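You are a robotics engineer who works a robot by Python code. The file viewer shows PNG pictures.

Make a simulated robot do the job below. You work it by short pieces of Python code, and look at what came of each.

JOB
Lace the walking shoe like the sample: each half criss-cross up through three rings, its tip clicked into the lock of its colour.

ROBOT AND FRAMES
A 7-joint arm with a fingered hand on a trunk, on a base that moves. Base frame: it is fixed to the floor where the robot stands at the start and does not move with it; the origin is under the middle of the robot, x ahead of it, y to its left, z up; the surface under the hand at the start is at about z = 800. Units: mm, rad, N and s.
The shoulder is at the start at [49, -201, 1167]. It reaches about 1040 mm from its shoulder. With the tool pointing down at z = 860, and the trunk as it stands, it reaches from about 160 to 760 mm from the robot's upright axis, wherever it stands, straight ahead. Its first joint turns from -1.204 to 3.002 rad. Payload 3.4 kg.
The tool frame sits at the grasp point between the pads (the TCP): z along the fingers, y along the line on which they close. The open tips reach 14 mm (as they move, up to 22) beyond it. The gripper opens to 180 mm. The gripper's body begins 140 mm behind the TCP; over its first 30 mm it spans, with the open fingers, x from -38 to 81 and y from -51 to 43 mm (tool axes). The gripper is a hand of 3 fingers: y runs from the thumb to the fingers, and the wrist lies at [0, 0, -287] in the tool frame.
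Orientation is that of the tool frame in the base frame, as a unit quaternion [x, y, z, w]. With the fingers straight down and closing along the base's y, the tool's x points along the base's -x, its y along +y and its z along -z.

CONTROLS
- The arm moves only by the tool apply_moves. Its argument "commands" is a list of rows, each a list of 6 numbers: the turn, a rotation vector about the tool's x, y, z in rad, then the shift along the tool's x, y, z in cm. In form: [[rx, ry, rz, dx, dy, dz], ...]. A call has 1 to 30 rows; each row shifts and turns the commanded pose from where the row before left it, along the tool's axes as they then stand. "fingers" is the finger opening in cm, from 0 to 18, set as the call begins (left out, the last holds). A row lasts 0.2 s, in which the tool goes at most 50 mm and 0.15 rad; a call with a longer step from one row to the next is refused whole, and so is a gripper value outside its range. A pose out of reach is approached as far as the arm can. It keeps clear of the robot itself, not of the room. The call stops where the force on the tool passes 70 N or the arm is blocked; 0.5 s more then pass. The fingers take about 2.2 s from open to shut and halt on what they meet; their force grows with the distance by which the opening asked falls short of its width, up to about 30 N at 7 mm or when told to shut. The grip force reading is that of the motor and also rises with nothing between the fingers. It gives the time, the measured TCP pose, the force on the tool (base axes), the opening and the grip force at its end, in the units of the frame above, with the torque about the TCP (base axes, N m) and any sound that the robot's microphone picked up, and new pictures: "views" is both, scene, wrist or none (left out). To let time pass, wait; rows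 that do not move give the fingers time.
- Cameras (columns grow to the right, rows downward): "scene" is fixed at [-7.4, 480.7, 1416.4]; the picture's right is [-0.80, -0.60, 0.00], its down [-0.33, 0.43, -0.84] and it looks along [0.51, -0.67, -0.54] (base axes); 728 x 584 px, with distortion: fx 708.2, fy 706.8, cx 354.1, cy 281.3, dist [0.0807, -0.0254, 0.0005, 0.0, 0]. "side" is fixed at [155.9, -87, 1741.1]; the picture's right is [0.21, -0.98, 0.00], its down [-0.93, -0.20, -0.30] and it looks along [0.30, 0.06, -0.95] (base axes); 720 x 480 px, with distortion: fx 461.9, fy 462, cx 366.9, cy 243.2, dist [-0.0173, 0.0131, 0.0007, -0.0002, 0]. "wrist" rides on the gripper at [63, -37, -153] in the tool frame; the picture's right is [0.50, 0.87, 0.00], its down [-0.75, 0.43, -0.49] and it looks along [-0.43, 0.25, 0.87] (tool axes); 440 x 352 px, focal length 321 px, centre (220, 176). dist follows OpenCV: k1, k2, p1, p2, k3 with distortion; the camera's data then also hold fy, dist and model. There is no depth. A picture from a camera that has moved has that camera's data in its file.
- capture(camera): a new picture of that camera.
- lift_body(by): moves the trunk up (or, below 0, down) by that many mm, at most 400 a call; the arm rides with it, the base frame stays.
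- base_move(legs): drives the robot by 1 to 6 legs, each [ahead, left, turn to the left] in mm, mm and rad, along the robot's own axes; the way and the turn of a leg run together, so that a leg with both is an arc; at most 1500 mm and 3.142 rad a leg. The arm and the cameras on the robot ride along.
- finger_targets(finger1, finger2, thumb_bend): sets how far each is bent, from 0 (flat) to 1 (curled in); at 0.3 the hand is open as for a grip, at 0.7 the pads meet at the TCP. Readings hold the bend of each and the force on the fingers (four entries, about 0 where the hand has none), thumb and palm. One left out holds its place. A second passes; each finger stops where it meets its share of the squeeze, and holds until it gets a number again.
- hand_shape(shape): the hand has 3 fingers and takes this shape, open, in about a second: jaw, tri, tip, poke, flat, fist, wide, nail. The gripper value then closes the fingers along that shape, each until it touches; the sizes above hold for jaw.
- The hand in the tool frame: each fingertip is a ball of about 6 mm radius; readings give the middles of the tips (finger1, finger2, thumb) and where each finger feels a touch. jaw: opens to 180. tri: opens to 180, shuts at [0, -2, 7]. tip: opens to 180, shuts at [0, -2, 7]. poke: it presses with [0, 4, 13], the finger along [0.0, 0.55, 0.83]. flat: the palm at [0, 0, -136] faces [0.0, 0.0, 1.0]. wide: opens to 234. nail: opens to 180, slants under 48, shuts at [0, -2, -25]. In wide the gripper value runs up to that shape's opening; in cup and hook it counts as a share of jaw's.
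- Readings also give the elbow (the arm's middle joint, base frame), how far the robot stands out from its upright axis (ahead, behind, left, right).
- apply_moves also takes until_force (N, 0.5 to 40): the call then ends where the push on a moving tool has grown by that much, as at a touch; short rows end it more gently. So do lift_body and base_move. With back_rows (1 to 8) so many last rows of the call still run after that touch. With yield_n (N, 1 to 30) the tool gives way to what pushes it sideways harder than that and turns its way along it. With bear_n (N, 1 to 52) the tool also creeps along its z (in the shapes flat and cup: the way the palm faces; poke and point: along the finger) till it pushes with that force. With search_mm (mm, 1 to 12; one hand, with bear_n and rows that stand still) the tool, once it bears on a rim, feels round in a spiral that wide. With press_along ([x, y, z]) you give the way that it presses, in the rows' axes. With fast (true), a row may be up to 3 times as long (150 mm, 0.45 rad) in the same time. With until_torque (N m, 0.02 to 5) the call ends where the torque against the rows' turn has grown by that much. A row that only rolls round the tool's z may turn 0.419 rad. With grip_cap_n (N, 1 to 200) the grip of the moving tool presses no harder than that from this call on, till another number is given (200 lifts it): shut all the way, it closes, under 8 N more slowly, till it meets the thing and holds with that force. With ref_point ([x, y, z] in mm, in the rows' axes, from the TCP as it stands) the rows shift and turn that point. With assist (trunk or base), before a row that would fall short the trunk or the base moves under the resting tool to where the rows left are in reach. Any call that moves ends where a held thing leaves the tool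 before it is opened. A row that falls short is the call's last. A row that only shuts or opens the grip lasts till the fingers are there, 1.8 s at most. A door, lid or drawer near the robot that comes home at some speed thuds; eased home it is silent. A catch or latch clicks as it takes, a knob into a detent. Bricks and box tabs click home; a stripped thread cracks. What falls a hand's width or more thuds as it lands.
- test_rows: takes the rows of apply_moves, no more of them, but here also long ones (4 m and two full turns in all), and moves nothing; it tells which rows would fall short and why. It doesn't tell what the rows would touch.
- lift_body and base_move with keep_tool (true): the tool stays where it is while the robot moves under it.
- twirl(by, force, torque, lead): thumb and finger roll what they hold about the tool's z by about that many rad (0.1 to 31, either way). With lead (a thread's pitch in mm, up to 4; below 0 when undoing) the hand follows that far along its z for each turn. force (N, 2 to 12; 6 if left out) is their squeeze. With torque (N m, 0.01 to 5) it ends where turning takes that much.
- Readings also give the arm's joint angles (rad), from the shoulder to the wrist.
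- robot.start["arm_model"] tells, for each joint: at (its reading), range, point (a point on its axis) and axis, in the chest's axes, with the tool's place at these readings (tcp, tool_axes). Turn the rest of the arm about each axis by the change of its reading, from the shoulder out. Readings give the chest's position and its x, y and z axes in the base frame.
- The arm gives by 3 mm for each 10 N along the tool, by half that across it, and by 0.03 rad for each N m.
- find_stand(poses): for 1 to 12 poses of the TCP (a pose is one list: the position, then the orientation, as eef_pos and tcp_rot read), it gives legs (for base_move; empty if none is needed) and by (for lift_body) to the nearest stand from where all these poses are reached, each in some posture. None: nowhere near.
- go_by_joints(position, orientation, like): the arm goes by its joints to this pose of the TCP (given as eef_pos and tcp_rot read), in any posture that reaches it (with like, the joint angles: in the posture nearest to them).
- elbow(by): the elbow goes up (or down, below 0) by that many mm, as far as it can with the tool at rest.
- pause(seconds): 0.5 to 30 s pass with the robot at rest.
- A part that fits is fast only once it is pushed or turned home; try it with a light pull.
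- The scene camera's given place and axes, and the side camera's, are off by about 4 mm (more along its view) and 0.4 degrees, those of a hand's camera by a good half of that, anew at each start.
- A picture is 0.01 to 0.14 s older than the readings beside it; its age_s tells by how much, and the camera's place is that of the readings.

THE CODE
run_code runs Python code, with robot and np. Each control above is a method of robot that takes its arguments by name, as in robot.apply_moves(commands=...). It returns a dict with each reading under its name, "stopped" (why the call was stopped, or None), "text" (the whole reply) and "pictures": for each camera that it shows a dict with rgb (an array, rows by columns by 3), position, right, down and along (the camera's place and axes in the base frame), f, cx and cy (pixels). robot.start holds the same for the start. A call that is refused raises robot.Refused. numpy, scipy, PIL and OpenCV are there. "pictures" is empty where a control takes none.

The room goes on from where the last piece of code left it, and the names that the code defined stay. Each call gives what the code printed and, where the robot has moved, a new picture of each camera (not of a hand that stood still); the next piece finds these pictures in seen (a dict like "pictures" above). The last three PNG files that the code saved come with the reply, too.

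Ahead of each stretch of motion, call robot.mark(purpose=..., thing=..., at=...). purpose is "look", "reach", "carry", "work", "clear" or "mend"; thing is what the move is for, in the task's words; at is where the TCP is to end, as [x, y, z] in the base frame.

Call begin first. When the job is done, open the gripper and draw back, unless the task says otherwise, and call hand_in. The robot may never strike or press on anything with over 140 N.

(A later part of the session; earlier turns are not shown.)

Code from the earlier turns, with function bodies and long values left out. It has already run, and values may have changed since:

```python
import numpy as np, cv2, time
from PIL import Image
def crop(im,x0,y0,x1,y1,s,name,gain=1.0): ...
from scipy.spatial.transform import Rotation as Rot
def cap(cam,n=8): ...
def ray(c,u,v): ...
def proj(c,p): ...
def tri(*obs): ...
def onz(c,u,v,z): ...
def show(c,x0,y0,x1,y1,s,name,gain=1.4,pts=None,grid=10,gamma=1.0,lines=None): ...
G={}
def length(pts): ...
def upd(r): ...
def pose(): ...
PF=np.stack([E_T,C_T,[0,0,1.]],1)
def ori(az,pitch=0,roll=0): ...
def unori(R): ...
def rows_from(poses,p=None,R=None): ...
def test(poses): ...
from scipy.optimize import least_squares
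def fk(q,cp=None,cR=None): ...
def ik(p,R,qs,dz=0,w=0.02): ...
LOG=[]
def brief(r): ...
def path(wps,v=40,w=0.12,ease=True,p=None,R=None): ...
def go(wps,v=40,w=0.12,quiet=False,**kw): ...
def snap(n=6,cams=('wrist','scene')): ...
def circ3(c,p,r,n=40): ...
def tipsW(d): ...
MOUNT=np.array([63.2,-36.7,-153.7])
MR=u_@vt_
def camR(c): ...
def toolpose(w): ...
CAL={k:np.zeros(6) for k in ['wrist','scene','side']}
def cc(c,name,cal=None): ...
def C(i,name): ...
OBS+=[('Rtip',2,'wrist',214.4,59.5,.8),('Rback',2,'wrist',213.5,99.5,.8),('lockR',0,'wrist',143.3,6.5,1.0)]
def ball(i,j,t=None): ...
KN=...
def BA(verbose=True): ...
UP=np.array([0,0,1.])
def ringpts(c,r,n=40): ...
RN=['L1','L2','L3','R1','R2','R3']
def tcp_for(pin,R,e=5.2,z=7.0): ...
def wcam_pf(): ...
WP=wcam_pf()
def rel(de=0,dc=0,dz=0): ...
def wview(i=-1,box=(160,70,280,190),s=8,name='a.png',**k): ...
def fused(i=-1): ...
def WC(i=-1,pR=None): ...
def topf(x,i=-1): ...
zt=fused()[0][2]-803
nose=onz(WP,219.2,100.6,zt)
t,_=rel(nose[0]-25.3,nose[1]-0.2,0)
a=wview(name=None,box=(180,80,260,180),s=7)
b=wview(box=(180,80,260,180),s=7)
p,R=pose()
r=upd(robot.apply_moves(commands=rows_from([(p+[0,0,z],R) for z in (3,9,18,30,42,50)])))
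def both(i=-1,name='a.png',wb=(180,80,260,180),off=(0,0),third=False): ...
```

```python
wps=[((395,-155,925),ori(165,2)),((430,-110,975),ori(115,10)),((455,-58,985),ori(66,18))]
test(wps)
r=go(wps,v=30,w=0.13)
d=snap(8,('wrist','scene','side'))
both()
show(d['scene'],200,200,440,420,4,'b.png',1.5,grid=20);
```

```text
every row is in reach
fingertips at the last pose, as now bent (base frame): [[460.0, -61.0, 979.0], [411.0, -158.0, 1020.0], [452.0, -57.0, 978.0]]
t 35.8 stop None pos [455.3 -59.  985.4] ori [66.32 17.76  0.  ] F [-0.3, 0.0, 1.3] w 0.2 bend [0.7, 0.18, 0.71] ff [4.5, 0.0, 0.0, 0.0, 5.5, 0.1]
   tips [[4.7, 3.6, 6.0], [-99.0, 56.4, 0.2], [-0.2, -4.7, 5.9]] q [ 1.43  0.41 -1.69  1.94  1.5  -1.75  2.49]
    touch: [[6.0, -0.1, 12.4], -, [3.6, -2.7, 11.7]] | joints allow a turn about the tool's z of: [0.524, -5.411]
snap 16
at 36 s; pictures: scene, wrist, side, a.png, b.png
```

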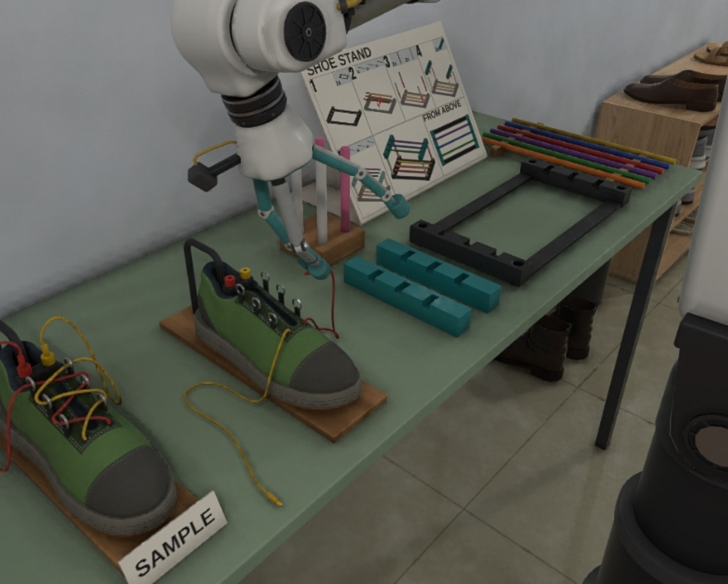

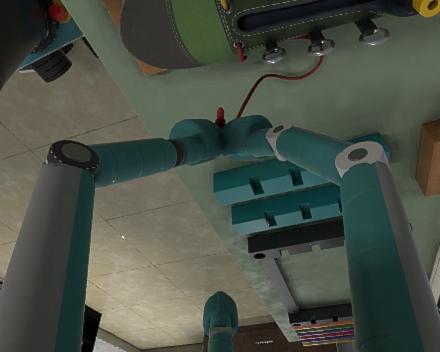

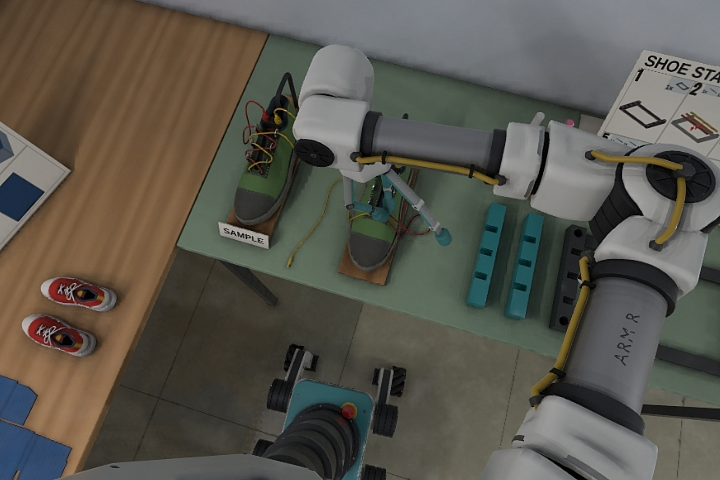

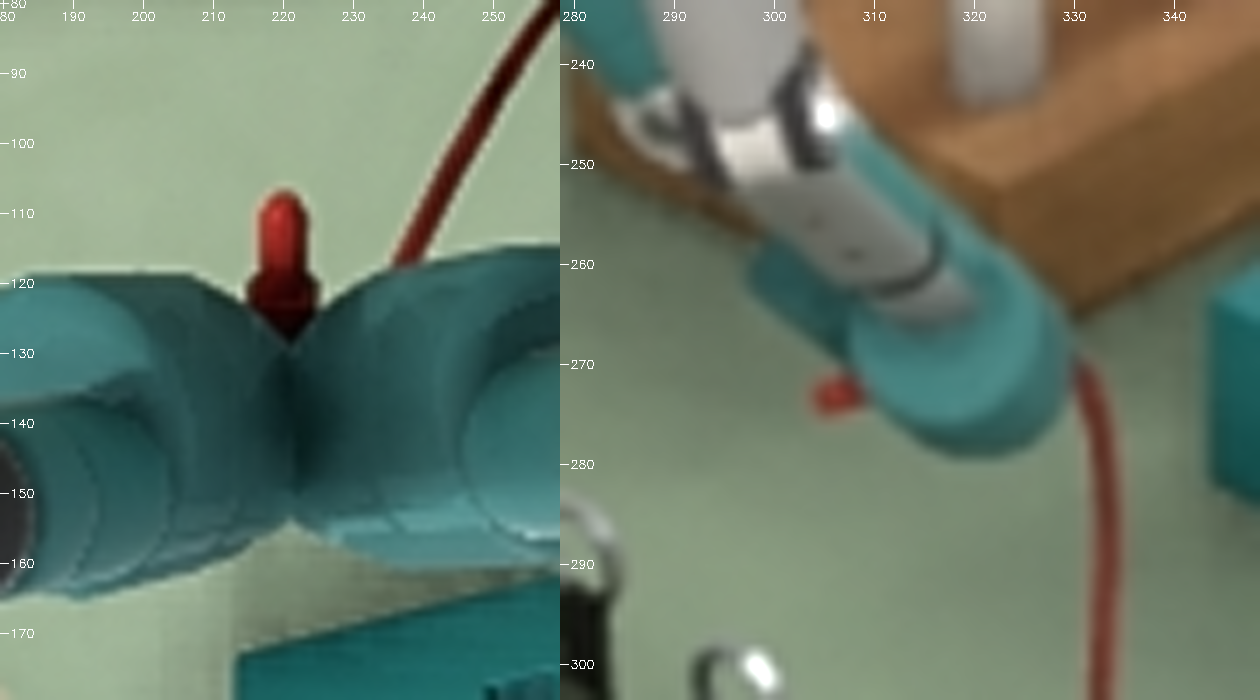

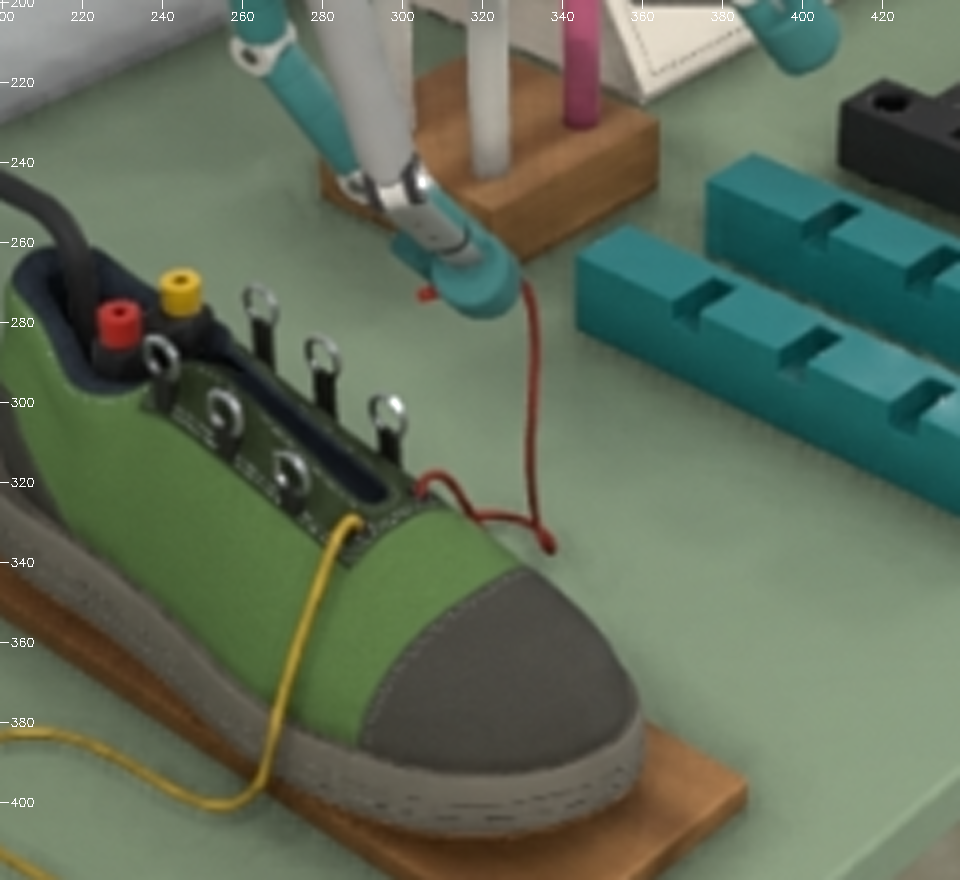

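```python
w=WC(16)
show(w,220,0,440,90,6,'a.png',2.0,lines=[proj(w,ringpts(G[k],7)) for k in ['R1','R2','R3']],pts=proj(w,[G['rootR'],G['lockY']]))
a=show(w,255,35,345,80,14,None,2.2);b=show(w,350,0,440,55,14,None,2.2)
Image.fromarray(np.vstack([a,b])).save('b.png')
print([proj(w,G[k]) for k in ['R1','R2','R3','rootR','lockY']])
```

```text
[array([271.69,  53.16]), array([319.18,  45.53]), array([372.86,  34.77]), array([236.56,  40.61]), array([432.57,   3.47])]
at 36 s; pictures: a.png, b.png
```

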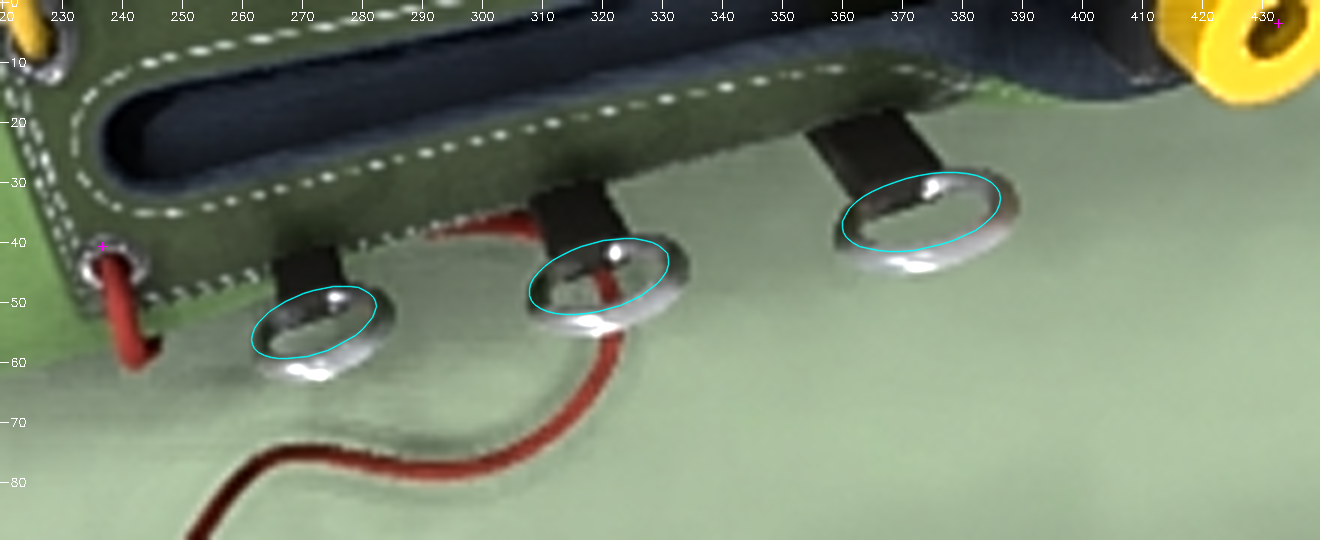

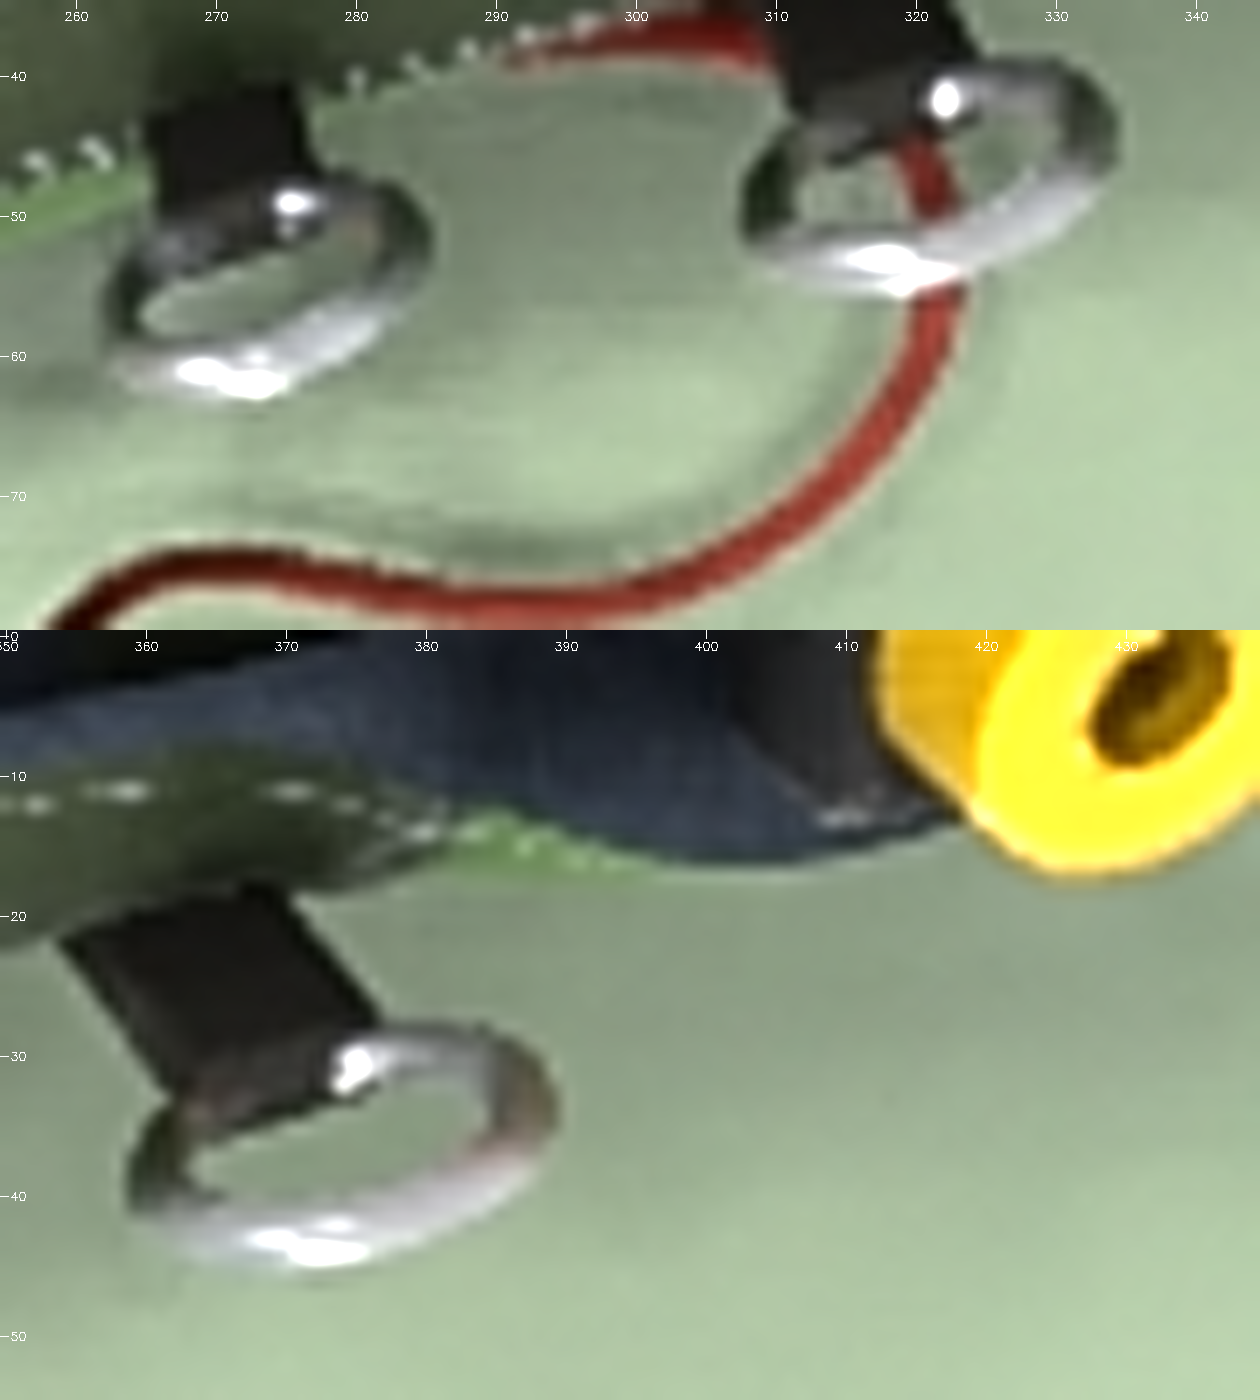

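```python
OBS+=[(k,16,'wrist',*uv,0.6) for k,uv in {'R1':(273.6,55.0),'R2':(320.9,47.0),'R3':(373.9,36.3),'rootR':(237.5,43.5),'lockY':(432.4,4.6)}.items()]
OBS+=[('Rtip',3,'wrist',220.6,89.5,.6),('Rback',3,'wrist',220.5,131.5,.8),('Rtip',4,'wrist',219.3,97.3,.6),('Rback',4,'wrist',219.3,141.5,.8)]
ZK={'Rtip':(803,.4),'Rback':(803,.4),'Ytip':(803,.4),'Yback':(803,.4),'Ystep':(803,.4)}
HK=[]  # points fixed in the hand seen by cameras: (snap, cam, tool point, u, v, sigma)
for i,c,p_,u,v,s in KN:
    p0,R0=toolpose(LOG[i]['wrist']);HK.append((i,c,R0.T@(p_-p0),u,v,s*1.2))
def BA(verbose=True):
    names=sorted({o[0] for o in OBS});cams=['wrist','scene','side']
    ws=sorted({o[1] for o in OBS if o[2]=='wrist'}|{h[0] for h in HK});FP={i:fused(i) for i in ws}
    for n in names:
        if n not in G: G[n]=tri(*[(WC(o[1]) if o[2]=='wrist' else C(o[1],o[2]),o[3],o[4]) for o in OBS if o[0]==n])[0]
    nw=len(ws)
    x0=np.r_[np.concatenate([CAL[c] for c in cams]),np.zeros(6*nw),np.concatenate([G[n] for n in names])]
    sg={'wrist':np.r_[[1.5,1.5,2.5],[0.003]*3],'scene':np.r_[[3,3,5],[0.005]*3],'side':np.r_[[3,3,5],[0.005]*3]}
    def f(x):
        cal={c:x[6*i:6*i+6] for i,c in enumerate(cams)};dw=x[18:18+6*nw].reshape(-1,6);X=dict(zip(names,x[18+6*nw:].reshape(-1,3)))
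        PP={i:(FP[i][0]+dw[k,:3],Rot.from_rotvec(dw[k,3:]).as_matrix()@FP[i][1]) for k,i in enumerate(ws)}
        cache={}
        def cam(i,c):
            key=(i,c) if c=='wrist' else c
            if key not in cache:
                q=dict(LOG[0][c])
                if c=='wrist':
                    p,R=PP[i];M=R@MR;q.update(position=p+R@MOUNT,right=M[:,0],down=M[:,1],along=M[:,2])
                cache[key]=cc(q,c,cal)
            return cache[key]
        res=[(proj(cam(i,c),X[n])-[u,v])/s for n,i,c,u,v,s in OBS]+[(proj(cam(i,c),PP[i][0]+PP[i][1]@p)-[u,v])/s for i,c,p,u,v,s in HK]
        ex=[(X[n][2]-z)/s for n,(z,s) in ZK.items()]
        dl=[X['L'+k]-X['R'+k] for k in '123'];dm=np.mean(dl,0)
        ex+=[dm[2]/0.15,(X['lockR'][2]-X['lockY'][2])/0.2]+list(np.concatenate([(a-dm)/0.2 for a in dl]))+list((X['L1']+X['L3']-2*X['L2'])[:2]/0.3)
        return np.r_[np.concatenate(res),np.concatenate([cal[c]/sg[c] for c in cams]),(dw/np.r_[[.5]*3,[.0015]*3]).ravel(),ex]
    s=least_squares(f,x0,x_scale=np.r_[np.tile([1,1,1,.002,.002,.002],3+nw),np.ones(3*len(names))],loss='soft_l1',f_scale=2,max_nfev=15)
    for i,c in enumerate(cams): CAL[c]=s.x[6*i:6*i+6]
    for n,p in zip(names,s.x[18+6*nw:].reshape(-1,3)): G[n]=p
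    global WP;WP=wcam_pf()
    if verbose:
        for c in cams: print(c,CAL[c][:3],np.degrees(CAL[c][3:]))
        for n in names: print(n,G[n])
        r=s.fun[:2*(len(OBS)+len(HK))].reshape(-1,2);print('rms',np.sqrt((r**2).mean()))
        for o,e in zip(OBS+HK,r):
            if np.abs(e).max()>1.5: print('  ',o[:3],e)
BA()
for i,a,b in [(15,(219.2,105.3),(437,331.8)),(16,(220,106.7),(303.7,273.8)),(7,(207.3,102.3),(436.2,351.5)),(7,(211.3,116.5),(428.5,351.3))]:
    x,e=tri((WC(i),*a),(C(i,'scene'),*b));print(i,x,e,topf(x,i))
```

```text
wrist [ 0.83 -0.16 -1.79] [ 0.07 -0.04  0.09]
scene [ 0.21  1.38 -5.76] [-0.2  -0.01 -0.36]
side [0.11 0.44 3.28] [-0.16  0.05 -0.17]
L1 [496.99 -17.72 906.05]
L2 [525.99 -19.77 915.57]
L3 [554.98 -21.8  922.9 ]
R1 [494.31 -59.61 906.06]
R2 [523.3  -61.64 915.57]
R3 [552.28 -63.66 922.87]
Rback [ 377.04 -173.85  802.94]
Rtip [ 352.45 -170.53  802.95]
Yback [382.14 123.21 802.99]
Ystep [366.37 124.7  803.02]
Ytip [358.03 125.06 803.03]
lockR [584.83 -31.92 923.75]
lockY [582.6  -57.77 923.75]
rootR [473.22 -49.83 890.12]
rootY [475.41 -24.   890.96]
rms 0.37418045742319345
15 [ 353.25 -175.52  857.1 ] [0.5, 0.5] [23.51  0.26  7.93]
16 [463.75 -41.17 971.68] [0.1, 0.1] [23.5   0.59  7.11]
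7 [ 352.92 -176.01  824.38] [0.1, 0.1] [26.91 -5.87  4.09]
7 [ 363.15 -175.22  819.64] [0.8, 0.8] [16.87 -3.73  8.83]
at 36 s; pictures: none, as the robot has not moved
```

```python
ax=(G['L3']+G['R3']-G['L1']-G['R1']);ax[2]=0;ax/=np.linalg.norm(ax);lat=np.array([-ax[1],ax[0],0])
def dirv(az,pitch): 
    a,b=np.radians([az,pitch]);return np.array([np.cos(a)*np.cos(b),np.sin(a)*np.cos(b),-np.sin(b)])
def hand_for(pt_world,R,pt_pf): return (np.array(pt_world,float)-R@PF@np.array(pt_pf,float),R)
def err():
    "fused minus read pose at the last snap"
    return fused()[0]-LOG[-1]['pose'][0]
NOSE=np.array([23.5,0.6,7.1])
Ri=ori(70,24);di=dirv(70,5)
pre=G['L1']-7*di
wps=[hand_for([470,-36,940],ori(67,22),NOSE),hand_for([480,-30,918],ori(68,24),NOSE),hand_for(pre+[-3,0,2],Ri,NOSE),hand_for(pre,Ri,NOSE)]
r=go(wps,v=12)
d=snap(8,('wrist','scene'))
def ringview(k,i=-1,name='a.png',extra=None):
    w=WC(i);s=C(i,'scene');p,R=fused(i);n=p+R@PF@NOSE
    u,v=proj(w,G[k]);a=show(w,u-45,v-35,u+45,v+65,7,None,1.9,lines=[proj(w,ringpts(G[k],6.8))],pts=proj(w,n))
    u,v=proj(s,G[k]);u=int(u);v=int(v);b=show(s,u-28,v-32,u+30,v+26,12,None,1.7,pts=proj(s,n))
    h=min(len(a),len(b));Image.fromarray(np.hstack([a[:h],b[:h]])).save(name)
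    print('nose rel ring (ax,lat,up)',np.array([ax,lat,UP])@(n-G[k]),'ring px',proj(w,G[k]))
ringview('L1')
```

```text
t 37.8 stop None pos [487.5 -40.2 922.6] ori [69.98 24.4   0.17] F [0.1, 0.0, 0.6] w 0.2 bend [0.7, 0.18, 0.71] ff [4.4, 0.0, 0.0, 0.0, 5.4, 0.0]
   tips [[4.7, 3.6, 6.0], [-99.0, 56.4, 0.2], [-0.2, -4.7, 5.9]] q [ 1.36  0.23 -1.77  1.65  1.44 -1.75  2.34]
    touch: [[5.3, 0.3, 12.5], -, [3.1, -3.3, 11.7]] | joints allow a turn about the tool's z of: [0.698, -5.236]
snap 17
nose rel ring (ax,lat,up) [-2.36 -5.52 -0.03] ring px [221.47  97.77]
at 38 s; pictures: scene, wrist, side, a.png
```

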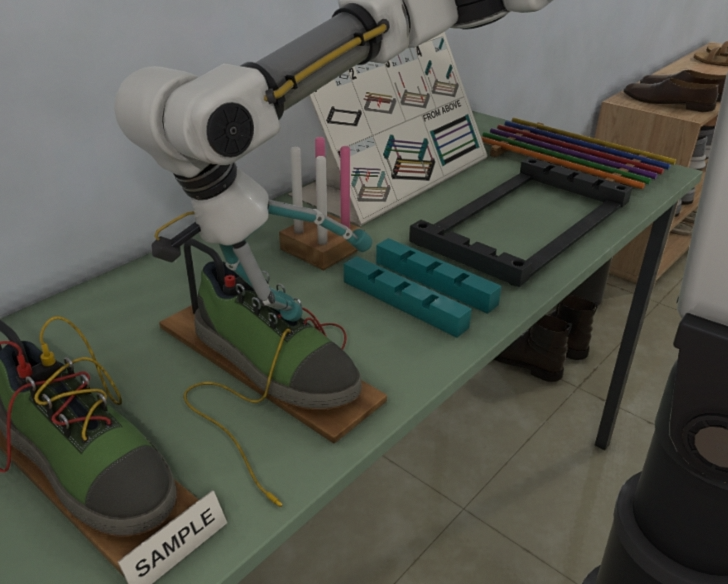

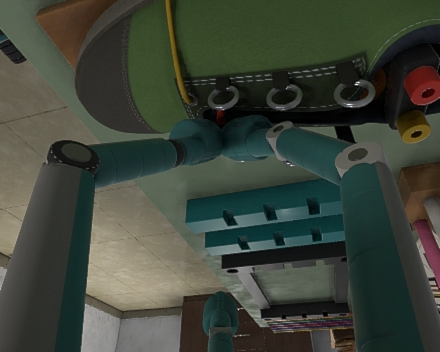

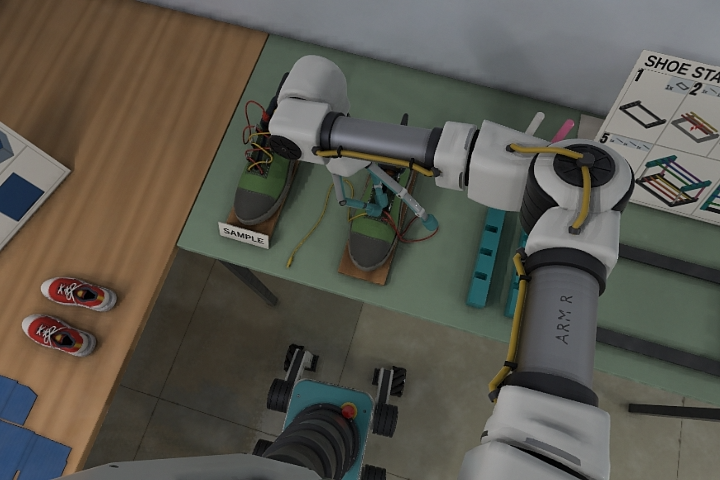

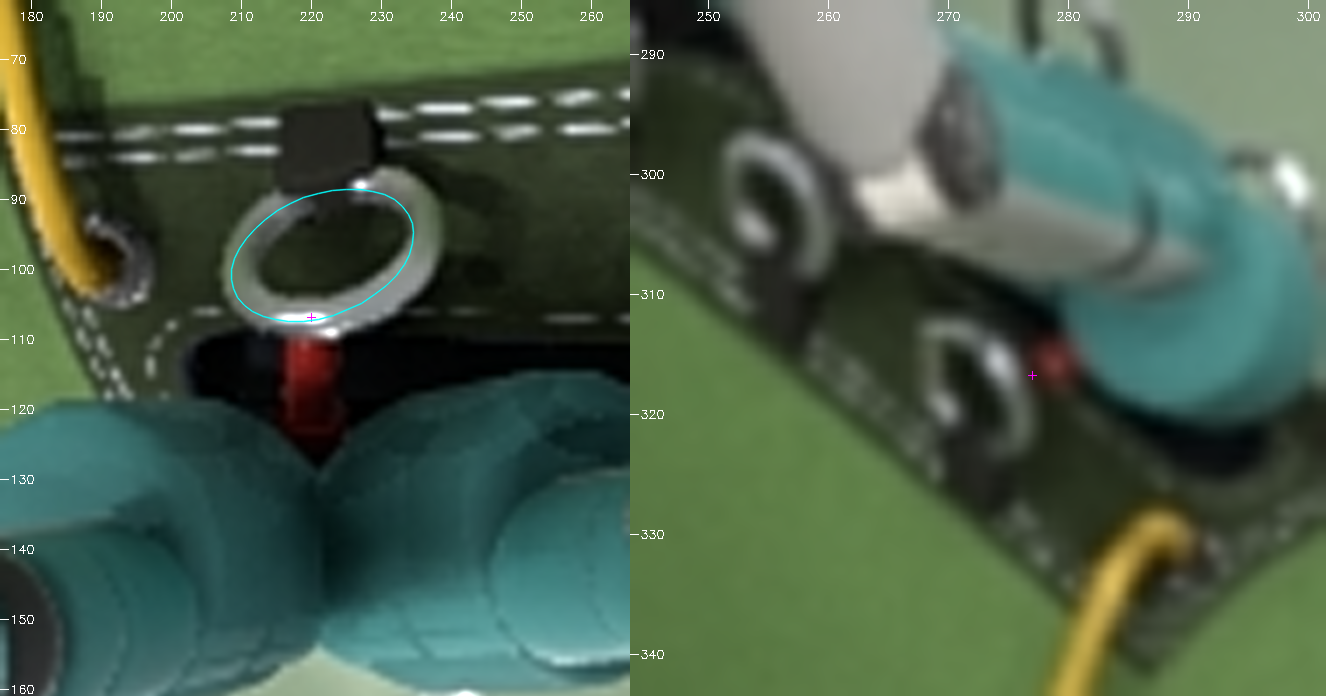

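```python
robot.mark(purpose='work',thing='red lace tip through the first left ring',at=[494,-23,921])
p,R=pose();n=p+R@PF@NOSE;cdir=(R@PF)[:,1]
n0=n+1.3*cdir+[0,0,-0.3]
poses=[hand_for(n0+di*1.5,R,NOSE)]
for s,az in [(4.5,70),(7.5,70),(10.5,72),(13,74),(15,76),(16.5,77),(18,78),(19.5,78)]:
    # turn about the ring's centre
    dd=dirv(az,5);c0=n0+di*5.8
    poses.append(hand_for(c0+dd*(s-5.8),ori(az,24),NOSE))
r=upd(robot.apply_moves(commands=rows_from(poses),until_force=2.2));brief(r)
d=snap(8);ringview('L1')
```

```text
t 39.7 stop stopped in row 7: the force on the tool changed by as much as was asked; the commanded pose now lies on the row's line, as far along as the tool got pos [494.3 -30.1 921.2] ori [73.44 23.59  0.07] F [-0.2, -1.2, 1.4] w 0.2 bend [0.71, 0.18, 0.69] ff [5.4, 0.0, 0.1, 0.0, 4.2, 0.1]
   tips [[4.6, 1.3, 6.4], [-99.0, 56.4, 0.2], [-0.5, -7.2, 7.1]] q [ 1.35  0.21 -1.78  1.63  1.41 -1.75  2.29]
    touch: [[10.1, 0.8, 7.2], -, [2.8, -5.7, 12.3]] | joints allow a turn about the tool's z of: [0.698, -5.236] | stopped in row 7: the force on the tool changed by as much as was asked; the commanded pose now lies on the row's line, as far along as the tool got
snap 18
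nose rel ring (ax,lat,up) [ 2.12  5.62 -1.02] ring px [218.45 116.76]
at 40 s; pictures: scene, wrist, side, a.png
```

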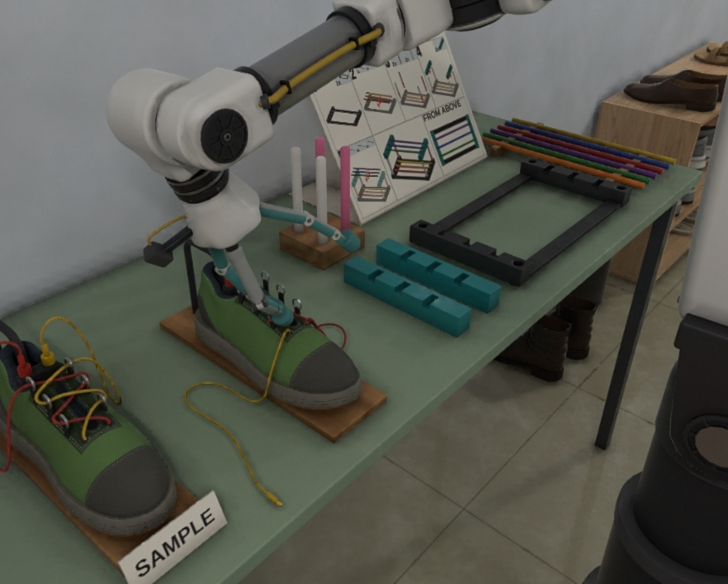

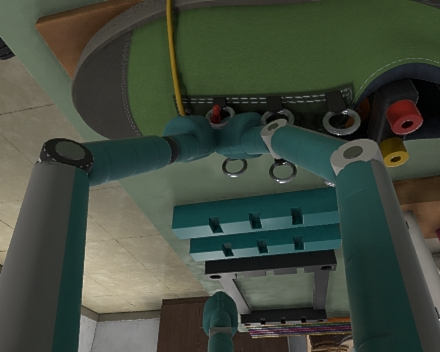

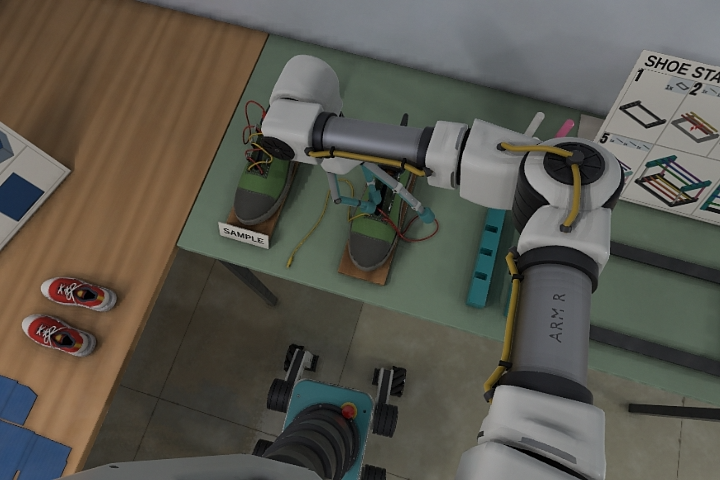

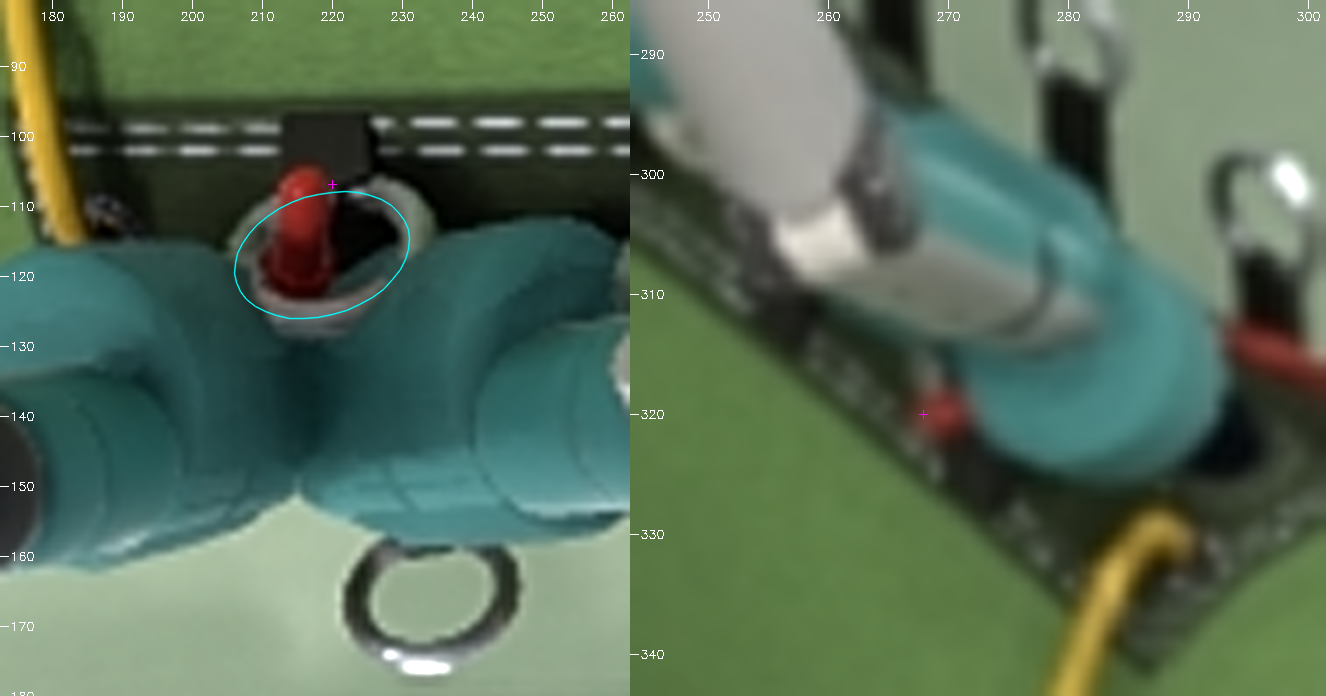

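```python
w=WC(-1)
show(w,160,80,320,190,8,'a.png',2.2,lines=[proj(w,ringpts(G[k],6.8)) for k in ['L1','L2']])
s=C(-1,'scene');show(s,230,270,330,350,12,'b.png',1.8)
for k in ['L1','L2']: print(k,topf(G[k]),topf(G[k]-8*ax))
```

```text
L1 [17.65 -0.24  8.55] [16.05 -8.05  9.27]
L2 [19.63 28.11 -2.76] [18.03 20.3  -2.05]
at 40 s; pictures: a.png, b.png
```

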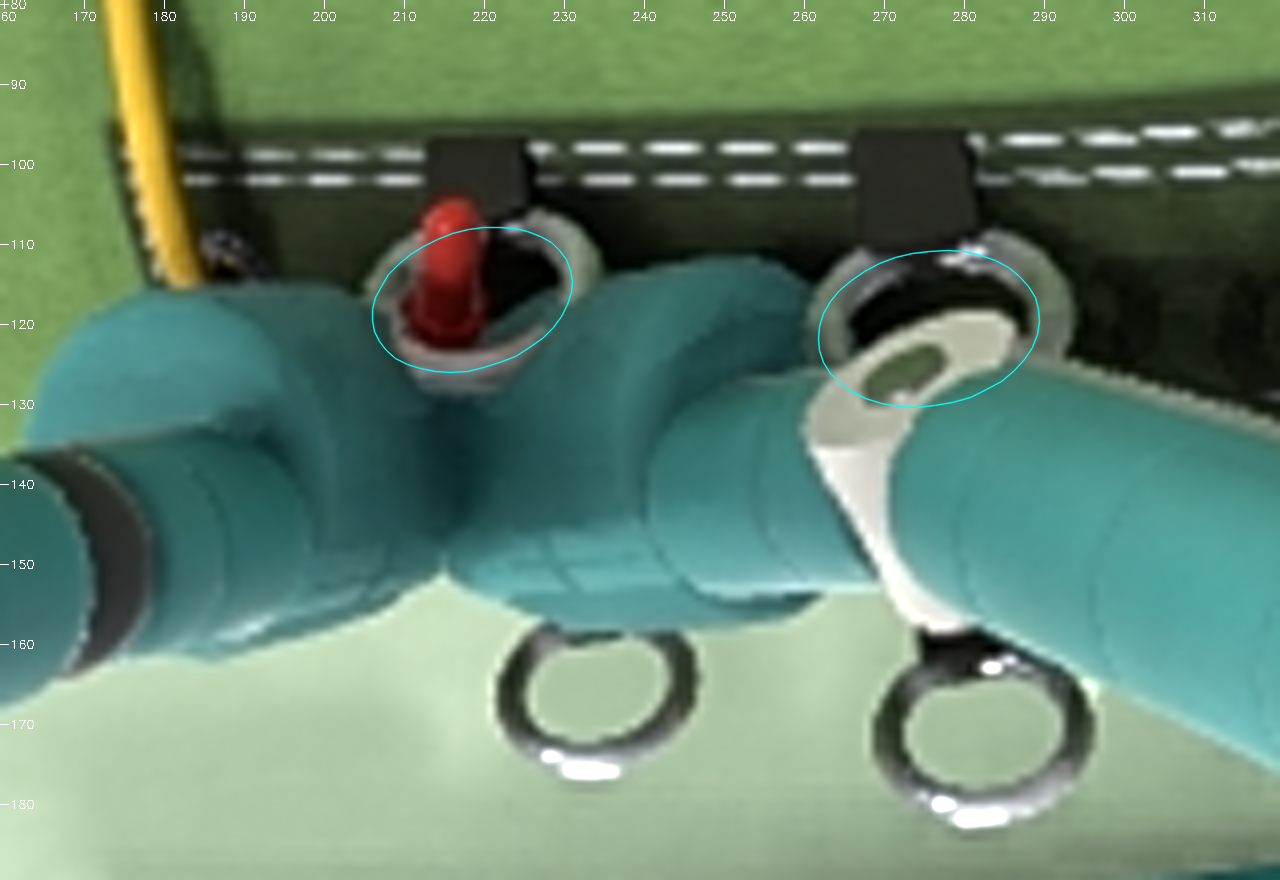

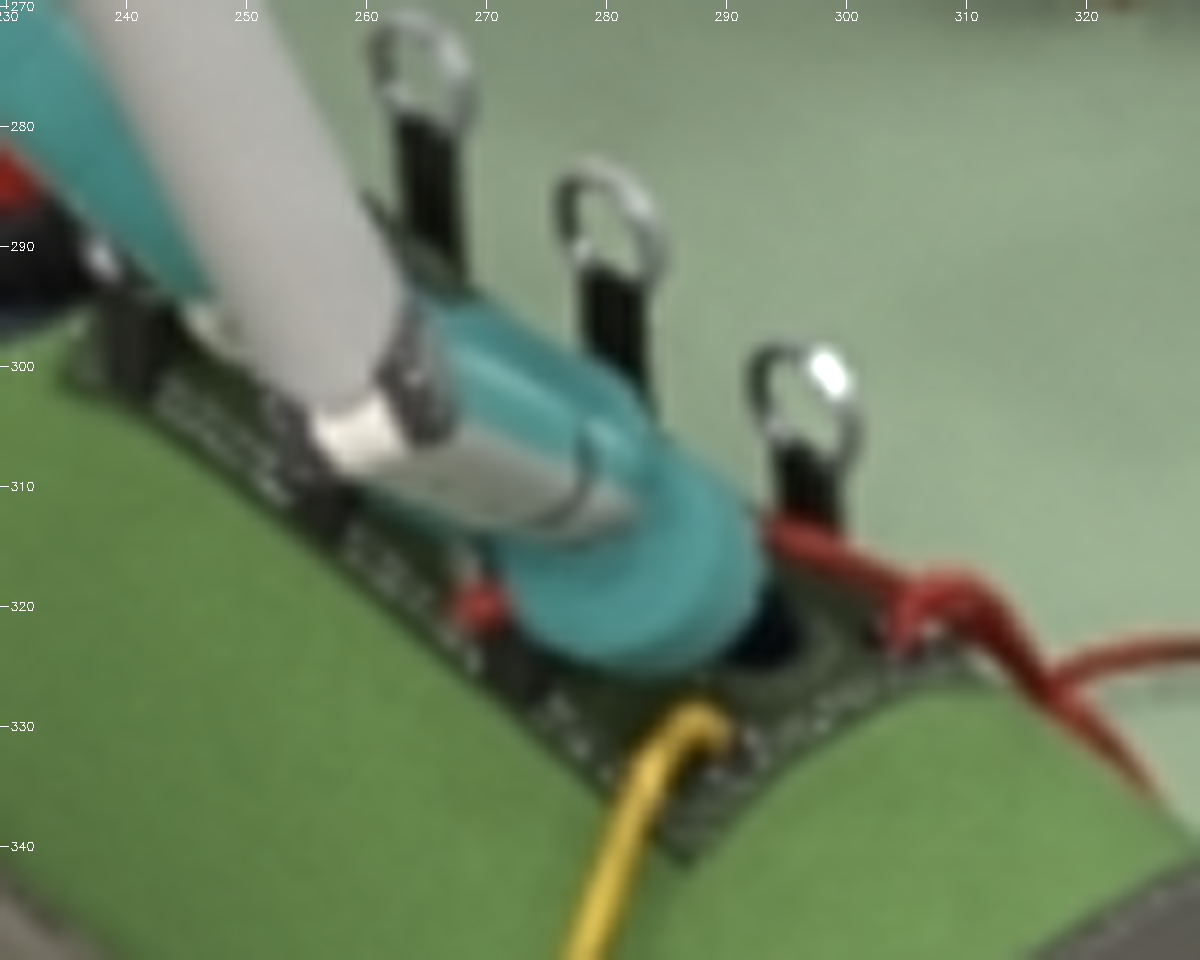

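```python
tp=LOG[-1]['tips']@PF;print(tp)
def link(ball,sgn,th,L):
    rad=np.array([.5,.866*sgn,0]);t=np.radians(th);return ball+L*(rad*np.sin(t)-np.array([0,0,np.cos(t)]))
for th in (35,40,45,50):
    for L in (32,36,40):
        j=link(tp[0],1,th,L);print(th,L,proj(WP,j+7.5*np.array([.866,-.5,0])),end='  ')
    print()
p,R=fused();s=C(-1,'scene')
for th in (35,40,45,50):
    for L in (32,36,40):
        j=link(tp[2],-1,th,L);print(th,L,proj(s,p+R@PF@(j+7.5*np.array([-.866,-.5,0]))),end='  ')
    print()
```

```text
[[   3.33    3.43    6.4 ]
 [-113.94   -0.66    0.2 ]
 [   3.17   -6.49    7.1 ]]
35 32 [253.26 134.65]  35 36 [258.57 135.04]  35 40 [264.15 135.44]  
40 32 [257.27 130.94]  40 36 [263.15 130.76]  40 40 [269.3  130.58]  
45 32 [260.87 127.3 ]  45 36 [267.24 126.57]  45 40 [273.89 125.82]  
50 32 [264.04 123.75]  50 36 [270.81 122.51]  50 40 [277.86 121.22]  
35 32 [281.91 307.85]  35 36 [280.95 307.53]  35 40 [279.97 307.22]  
40 32 [282.59 310.08]  40 36 [281.72 310.06]  40 40 [280.83 310.04]  
45 32 [283.33 312.32]  45 36 [282.55 312.59]  45 40 [281.76 312.86]  
50 32 [284.11 314.54]  50 36 [283.44 315.1 ]  50 40 [282.75 315.67]
at 40 s; pictures: none, as the robot has not moved
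```

```python
RP={k:ringpts(G[k],6.8,48) for k in RN}
def fgeom(rho1=4.6,rho3=4.6,th=None):
    out=[]
    for sg,rho in ((1,rho1),(-1,rho3)):
        t=np.radians(th or 45-0.40*(rho-4.6));rad=np.array([.5,.866*sg,0]);b=rad*rho+[0,0,6.7]
        back=rad*np.sin(t)-np.array([0,0,np.cos(t)]);dors=rad*np.cos(t)+np.array([0,0,np.sin(t)])
        out.append((b,back,dors))
    return out
def sd_link(X,f):
    b,back,dors=f;v=X-b;a=np.clip(v@back,0,39);return np.linalg.norm(v-a[:,None]*back,axis=1)-6.3
def sd_cap(X,f):
    b,back,dors=f;v=X-(b+5*dors);a=v@back;r=np.linalg.norm(v-a[:,None]*back,axis=1)
    # rounded cylinder: front 5.5 ahead of the ball's middle, back 16 behind, rounding 7 in front
    qa=np.maximum(1.5-a,0);qr=np.maximum(r-4.2,0);d=np.hypot(qa,qr)-7
    return np.where(a>16,np.hypot(a-16,np.maximum(d,0)),np.maximum(d,a-16))
def ztop(X):
    v=X-(G['L1']+G['R1'])/2;a=v@ax;l=np.abs(v@lat)
    ridge=np.interp(a,[-120,-60,-18,0,29,58,70],[860,878,892.5,898.5,906.5,912,912])
    return ridge-(48-np.sqrt(np.maximum(48**2-np.minimum(l,47.9)**2,0)))*1.45
def clear(p,R,fg=None,rings=RN):
    fg=fg or fgeom();M=R@PF;o={}
    for k in rings:
        X=(RP[k]-p)@M
        o[k]=(round(min(sd_link(X,f).min() for f in fg)-1.2,1),round(min(sd_cap(X,f).min() for f in fg)-1.2,1))
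    aa,ll=np.meshgrid(np.arange(-40,70,2.),np.arange(-46,47,2.));S=(G['L1']+G['R1'])/2+aa.reshape(-1,1)*ax+ll.reshape(-1,1)*lat;S[:,2]=ztop(S);X=(S-p)@M
    o['top']=(round(min(sd_link(X,f).min() for f in fg),1),round(min(sd_cap(X,f).min() for f in fg),1))
    return {k:tuple(map(float,v)) for k,v in o.items()}
print('now',clear(*fused(),rings=['L1','L2']))
DIR=np.array([np.cos(np.radians(19)),0,-np.sin(np.radians(19))])
def ori_rod(az,pitch,roll,DIR):
    "hand orientation that gives the held tip this heading and pitch, rolled about the tip"
    d=DIR/np.linalg.norm(DIR);c=np.array([0,1.,0]);c=c-d*(c@d);c/=np.linalg.norm(c);B=np.stack([d,c,np.cross(d,c)],1)
    return ori(az,pitch,roll)@PF@B.T@PF.T
for az in (76,86):
  for pit in (5,-5,-15):
    for roll in (-10,-20):
        Rr=ori_rod(az,pit,roll,DIR)
        print(az,pit,roll,[ (s,clear(*hand_for(G['L1']+s*dirv(az,pit),Rr,NOSE),rings=['L1','L2'])) for s in (11,)])
```

```text
now {'L1': (3.4, -2.3), 'L2': (0.3, 4.3), 'top': (8.8, 0.1)}
76 5 -10 [(11, {'L1': (-0.1, -5.7), 'L2': (5.5, -0.2), 'top': (10.6, 3.0)})]
76 5 -20 [(11, {'L1': (-0.2, -5.6), 'L2': (9.7, 0.7), 'top': (11.1, 4.4)})]
76 -5 -10 [(11, {'L1': (0.4, -5.4), 'L2': (6.0, 0.4), 'top': (8.9, 1.8)})]
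76 -5 -20 [(11, {'L1': (0.3, -5.5), 'L2': (10.3, 1.6), 'top': (9.5, 3.4)})]
76 -15 -10 [(11, {'L1': (1.0, -5.3), 'L2': (7.2, 1.1), 'top': (7.1, 0.5)})]
76 -15 -20 [(11, {'L1': (0.7, -5.5), 'L2': (11.4, 2.6), 'top': (7.7, 2.1)})]
86 5 -10 [(11, {'L1': (0.0, -5.6), 'L2': (6.4, -1.5), 'top': (10.3, 3.2)})]
86 5 -20 [(11, {'L1': (-0.0, -5.6), 'L2': (10.2, 0.4), 'top': (10.3, 3.5)})]
86 -5 -10 [(11, {'L1': (0.9, -4.9), 'L2': (6.1, -1.2), 'top': (8.5, 1.9)})]
86 -5 -20 [(11, {'L1': (0.9, -4.8), 'L2': (10.1, 0.5), 'top': (8.7, 2.6)})]
86 -15 -10 [(11, {'L1': (1.8, -4.3), 'L2': (6.2, -0.6), 'top': (6.6, 0.4)})]
86 -15 -20 [(11, {'L1': (1.6, -4.5), 'L2': (10.4, 1.0), 'top': (7.0, 1.7)})]
at 40 s; pictures: none, as the robot has not moved
```

```python
p,R=pose();E=err();print(E)
ringc=G['L1']+[0.6,0,0]-E     # ring centre in read-pose terms
poses=[]
for s,az,pit,roll in [(5.8,75,3,-5),(6,77,0,-11),(6.5,80,-3,-16),(8,82,-5,-18),(9.5,83,-6,-18),(11,84,-6,-18),(12.2,84,-6,-18),(13.2,84,-6,-18)]:
    poses.append(hand_for(ringc+s*dirv(az,pit),ori_rod(az,pit,roll,DIR),NOSE))
test(poses)
r=upd(robot.apply_moves(commands=rows_from(poses),until_force=2.5));brief(r)
d=snap(8);ringview('L1');print(clear(*fused(),rings=['L1','L2']))
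```

```text
[-0.7   0.09 -0.24]
every row is in reach
fingertips at the last pose, as now bent (base frame): [[496.0, -24.0, 913.0], [468.0, -134.0, 943.0], [488.0, -23.0, 909.0]]
t 41.5 stop stopped in row 7: the held thing left the tool; the commanded pose is now the measured one pos [490.7 -29.3 917.4] ori [ 76.86  12.42 -18.11] F [0.0, 0.0, -0.5] w 0.2 bend [0.71, 0.18, 0.71] ff [0.0, 0.0, 0.0, 0.0, 0.0, 0.0]
   tips [[2.5, 3.0, 6.0], [-99.0, 56.4, 0.2], [0.2, -5.0, 6.6]] q [ 1.36  0.34 -1.91  2.01  1.   -1.62  2.5 ]
    joints allow a turn about the tool's z of: [0.873, -5.76] | stopped in row 7: the held thing left the tool; the commanded pose is now the measured one
snap 19
nose rel ring (ax,lat,up) [ 0.86  8.77 -0.08] ring px [219.99 121.43]
{'L1': (2.2, -3.4), 'L2': (8.6, 0.9), 'top': (7.4, 1.3)}
at 41 s; pictures: scene, wrist, side, a.png
```

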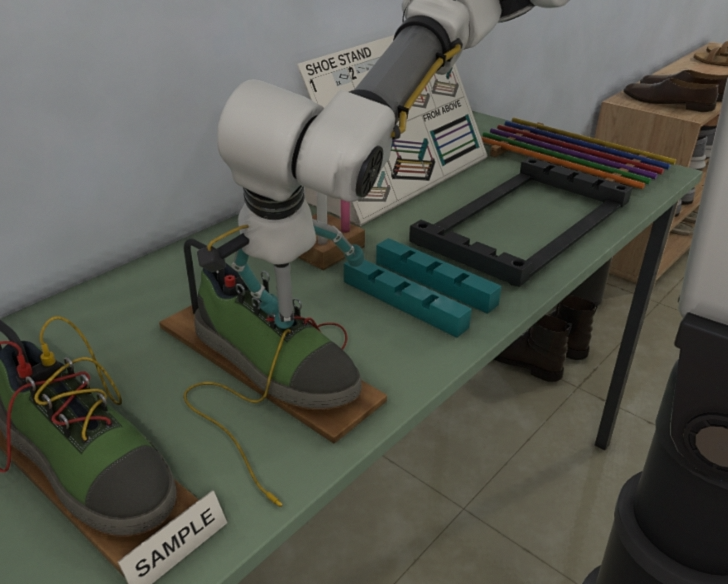

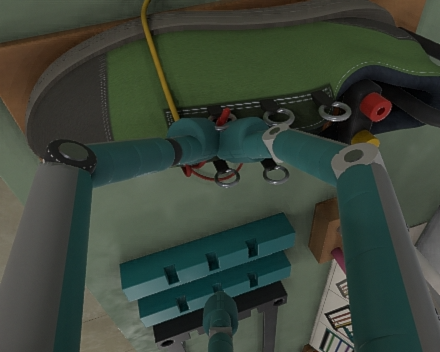

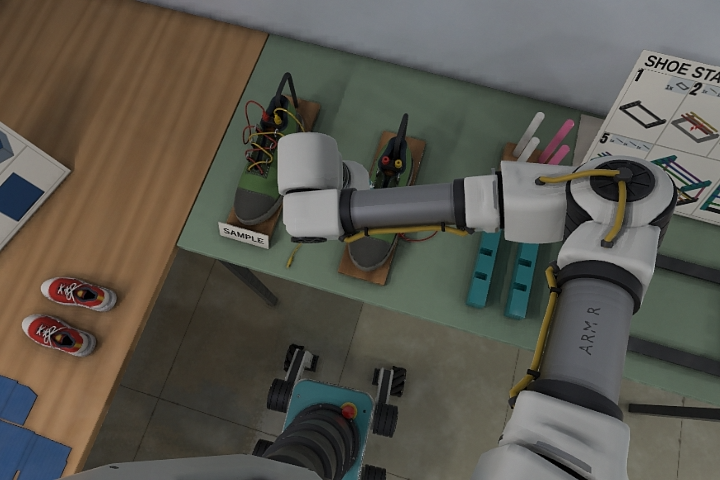

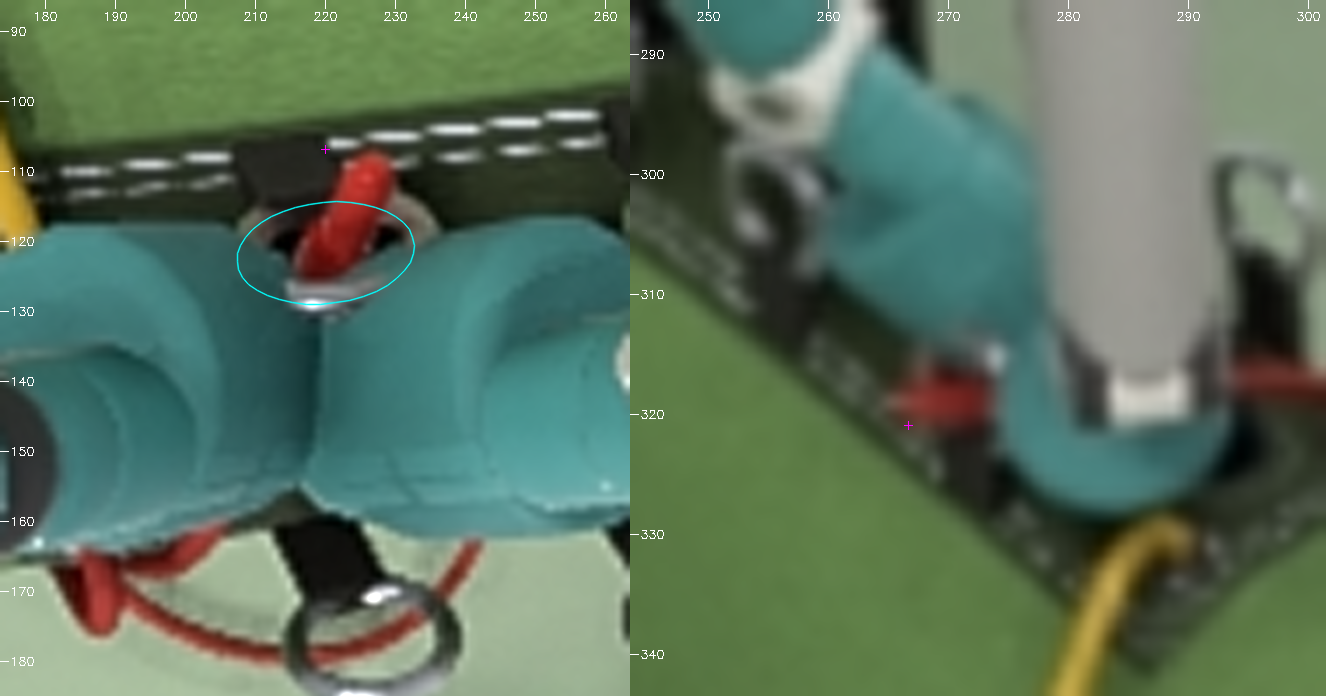

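```python
d=snap(10,('wrist','scene'))
w=WC(-1);s=C(-1,'scene')
def rr(x,k): return np.array([ax,lat,UP])@(np.array(x)-G[k])
x,e=tri((w,227.6,107.4),(s,265.2,319.1));print(x,e,rr(x,'L1'),topf(x))
show(w,175,90,275,190,11,'a.png',2.2,gamma=0.8)
show(s,250,295,350,345,12,'b.png',1.8,gamma=0.9);
```

```text
snap 20
[502.35 -10.61 906.13] [0.1, 0.1] [4.85 7.47 0.08] [22.83  4.55  8.38]
at 41 s; pictures: a.png, b.png
```

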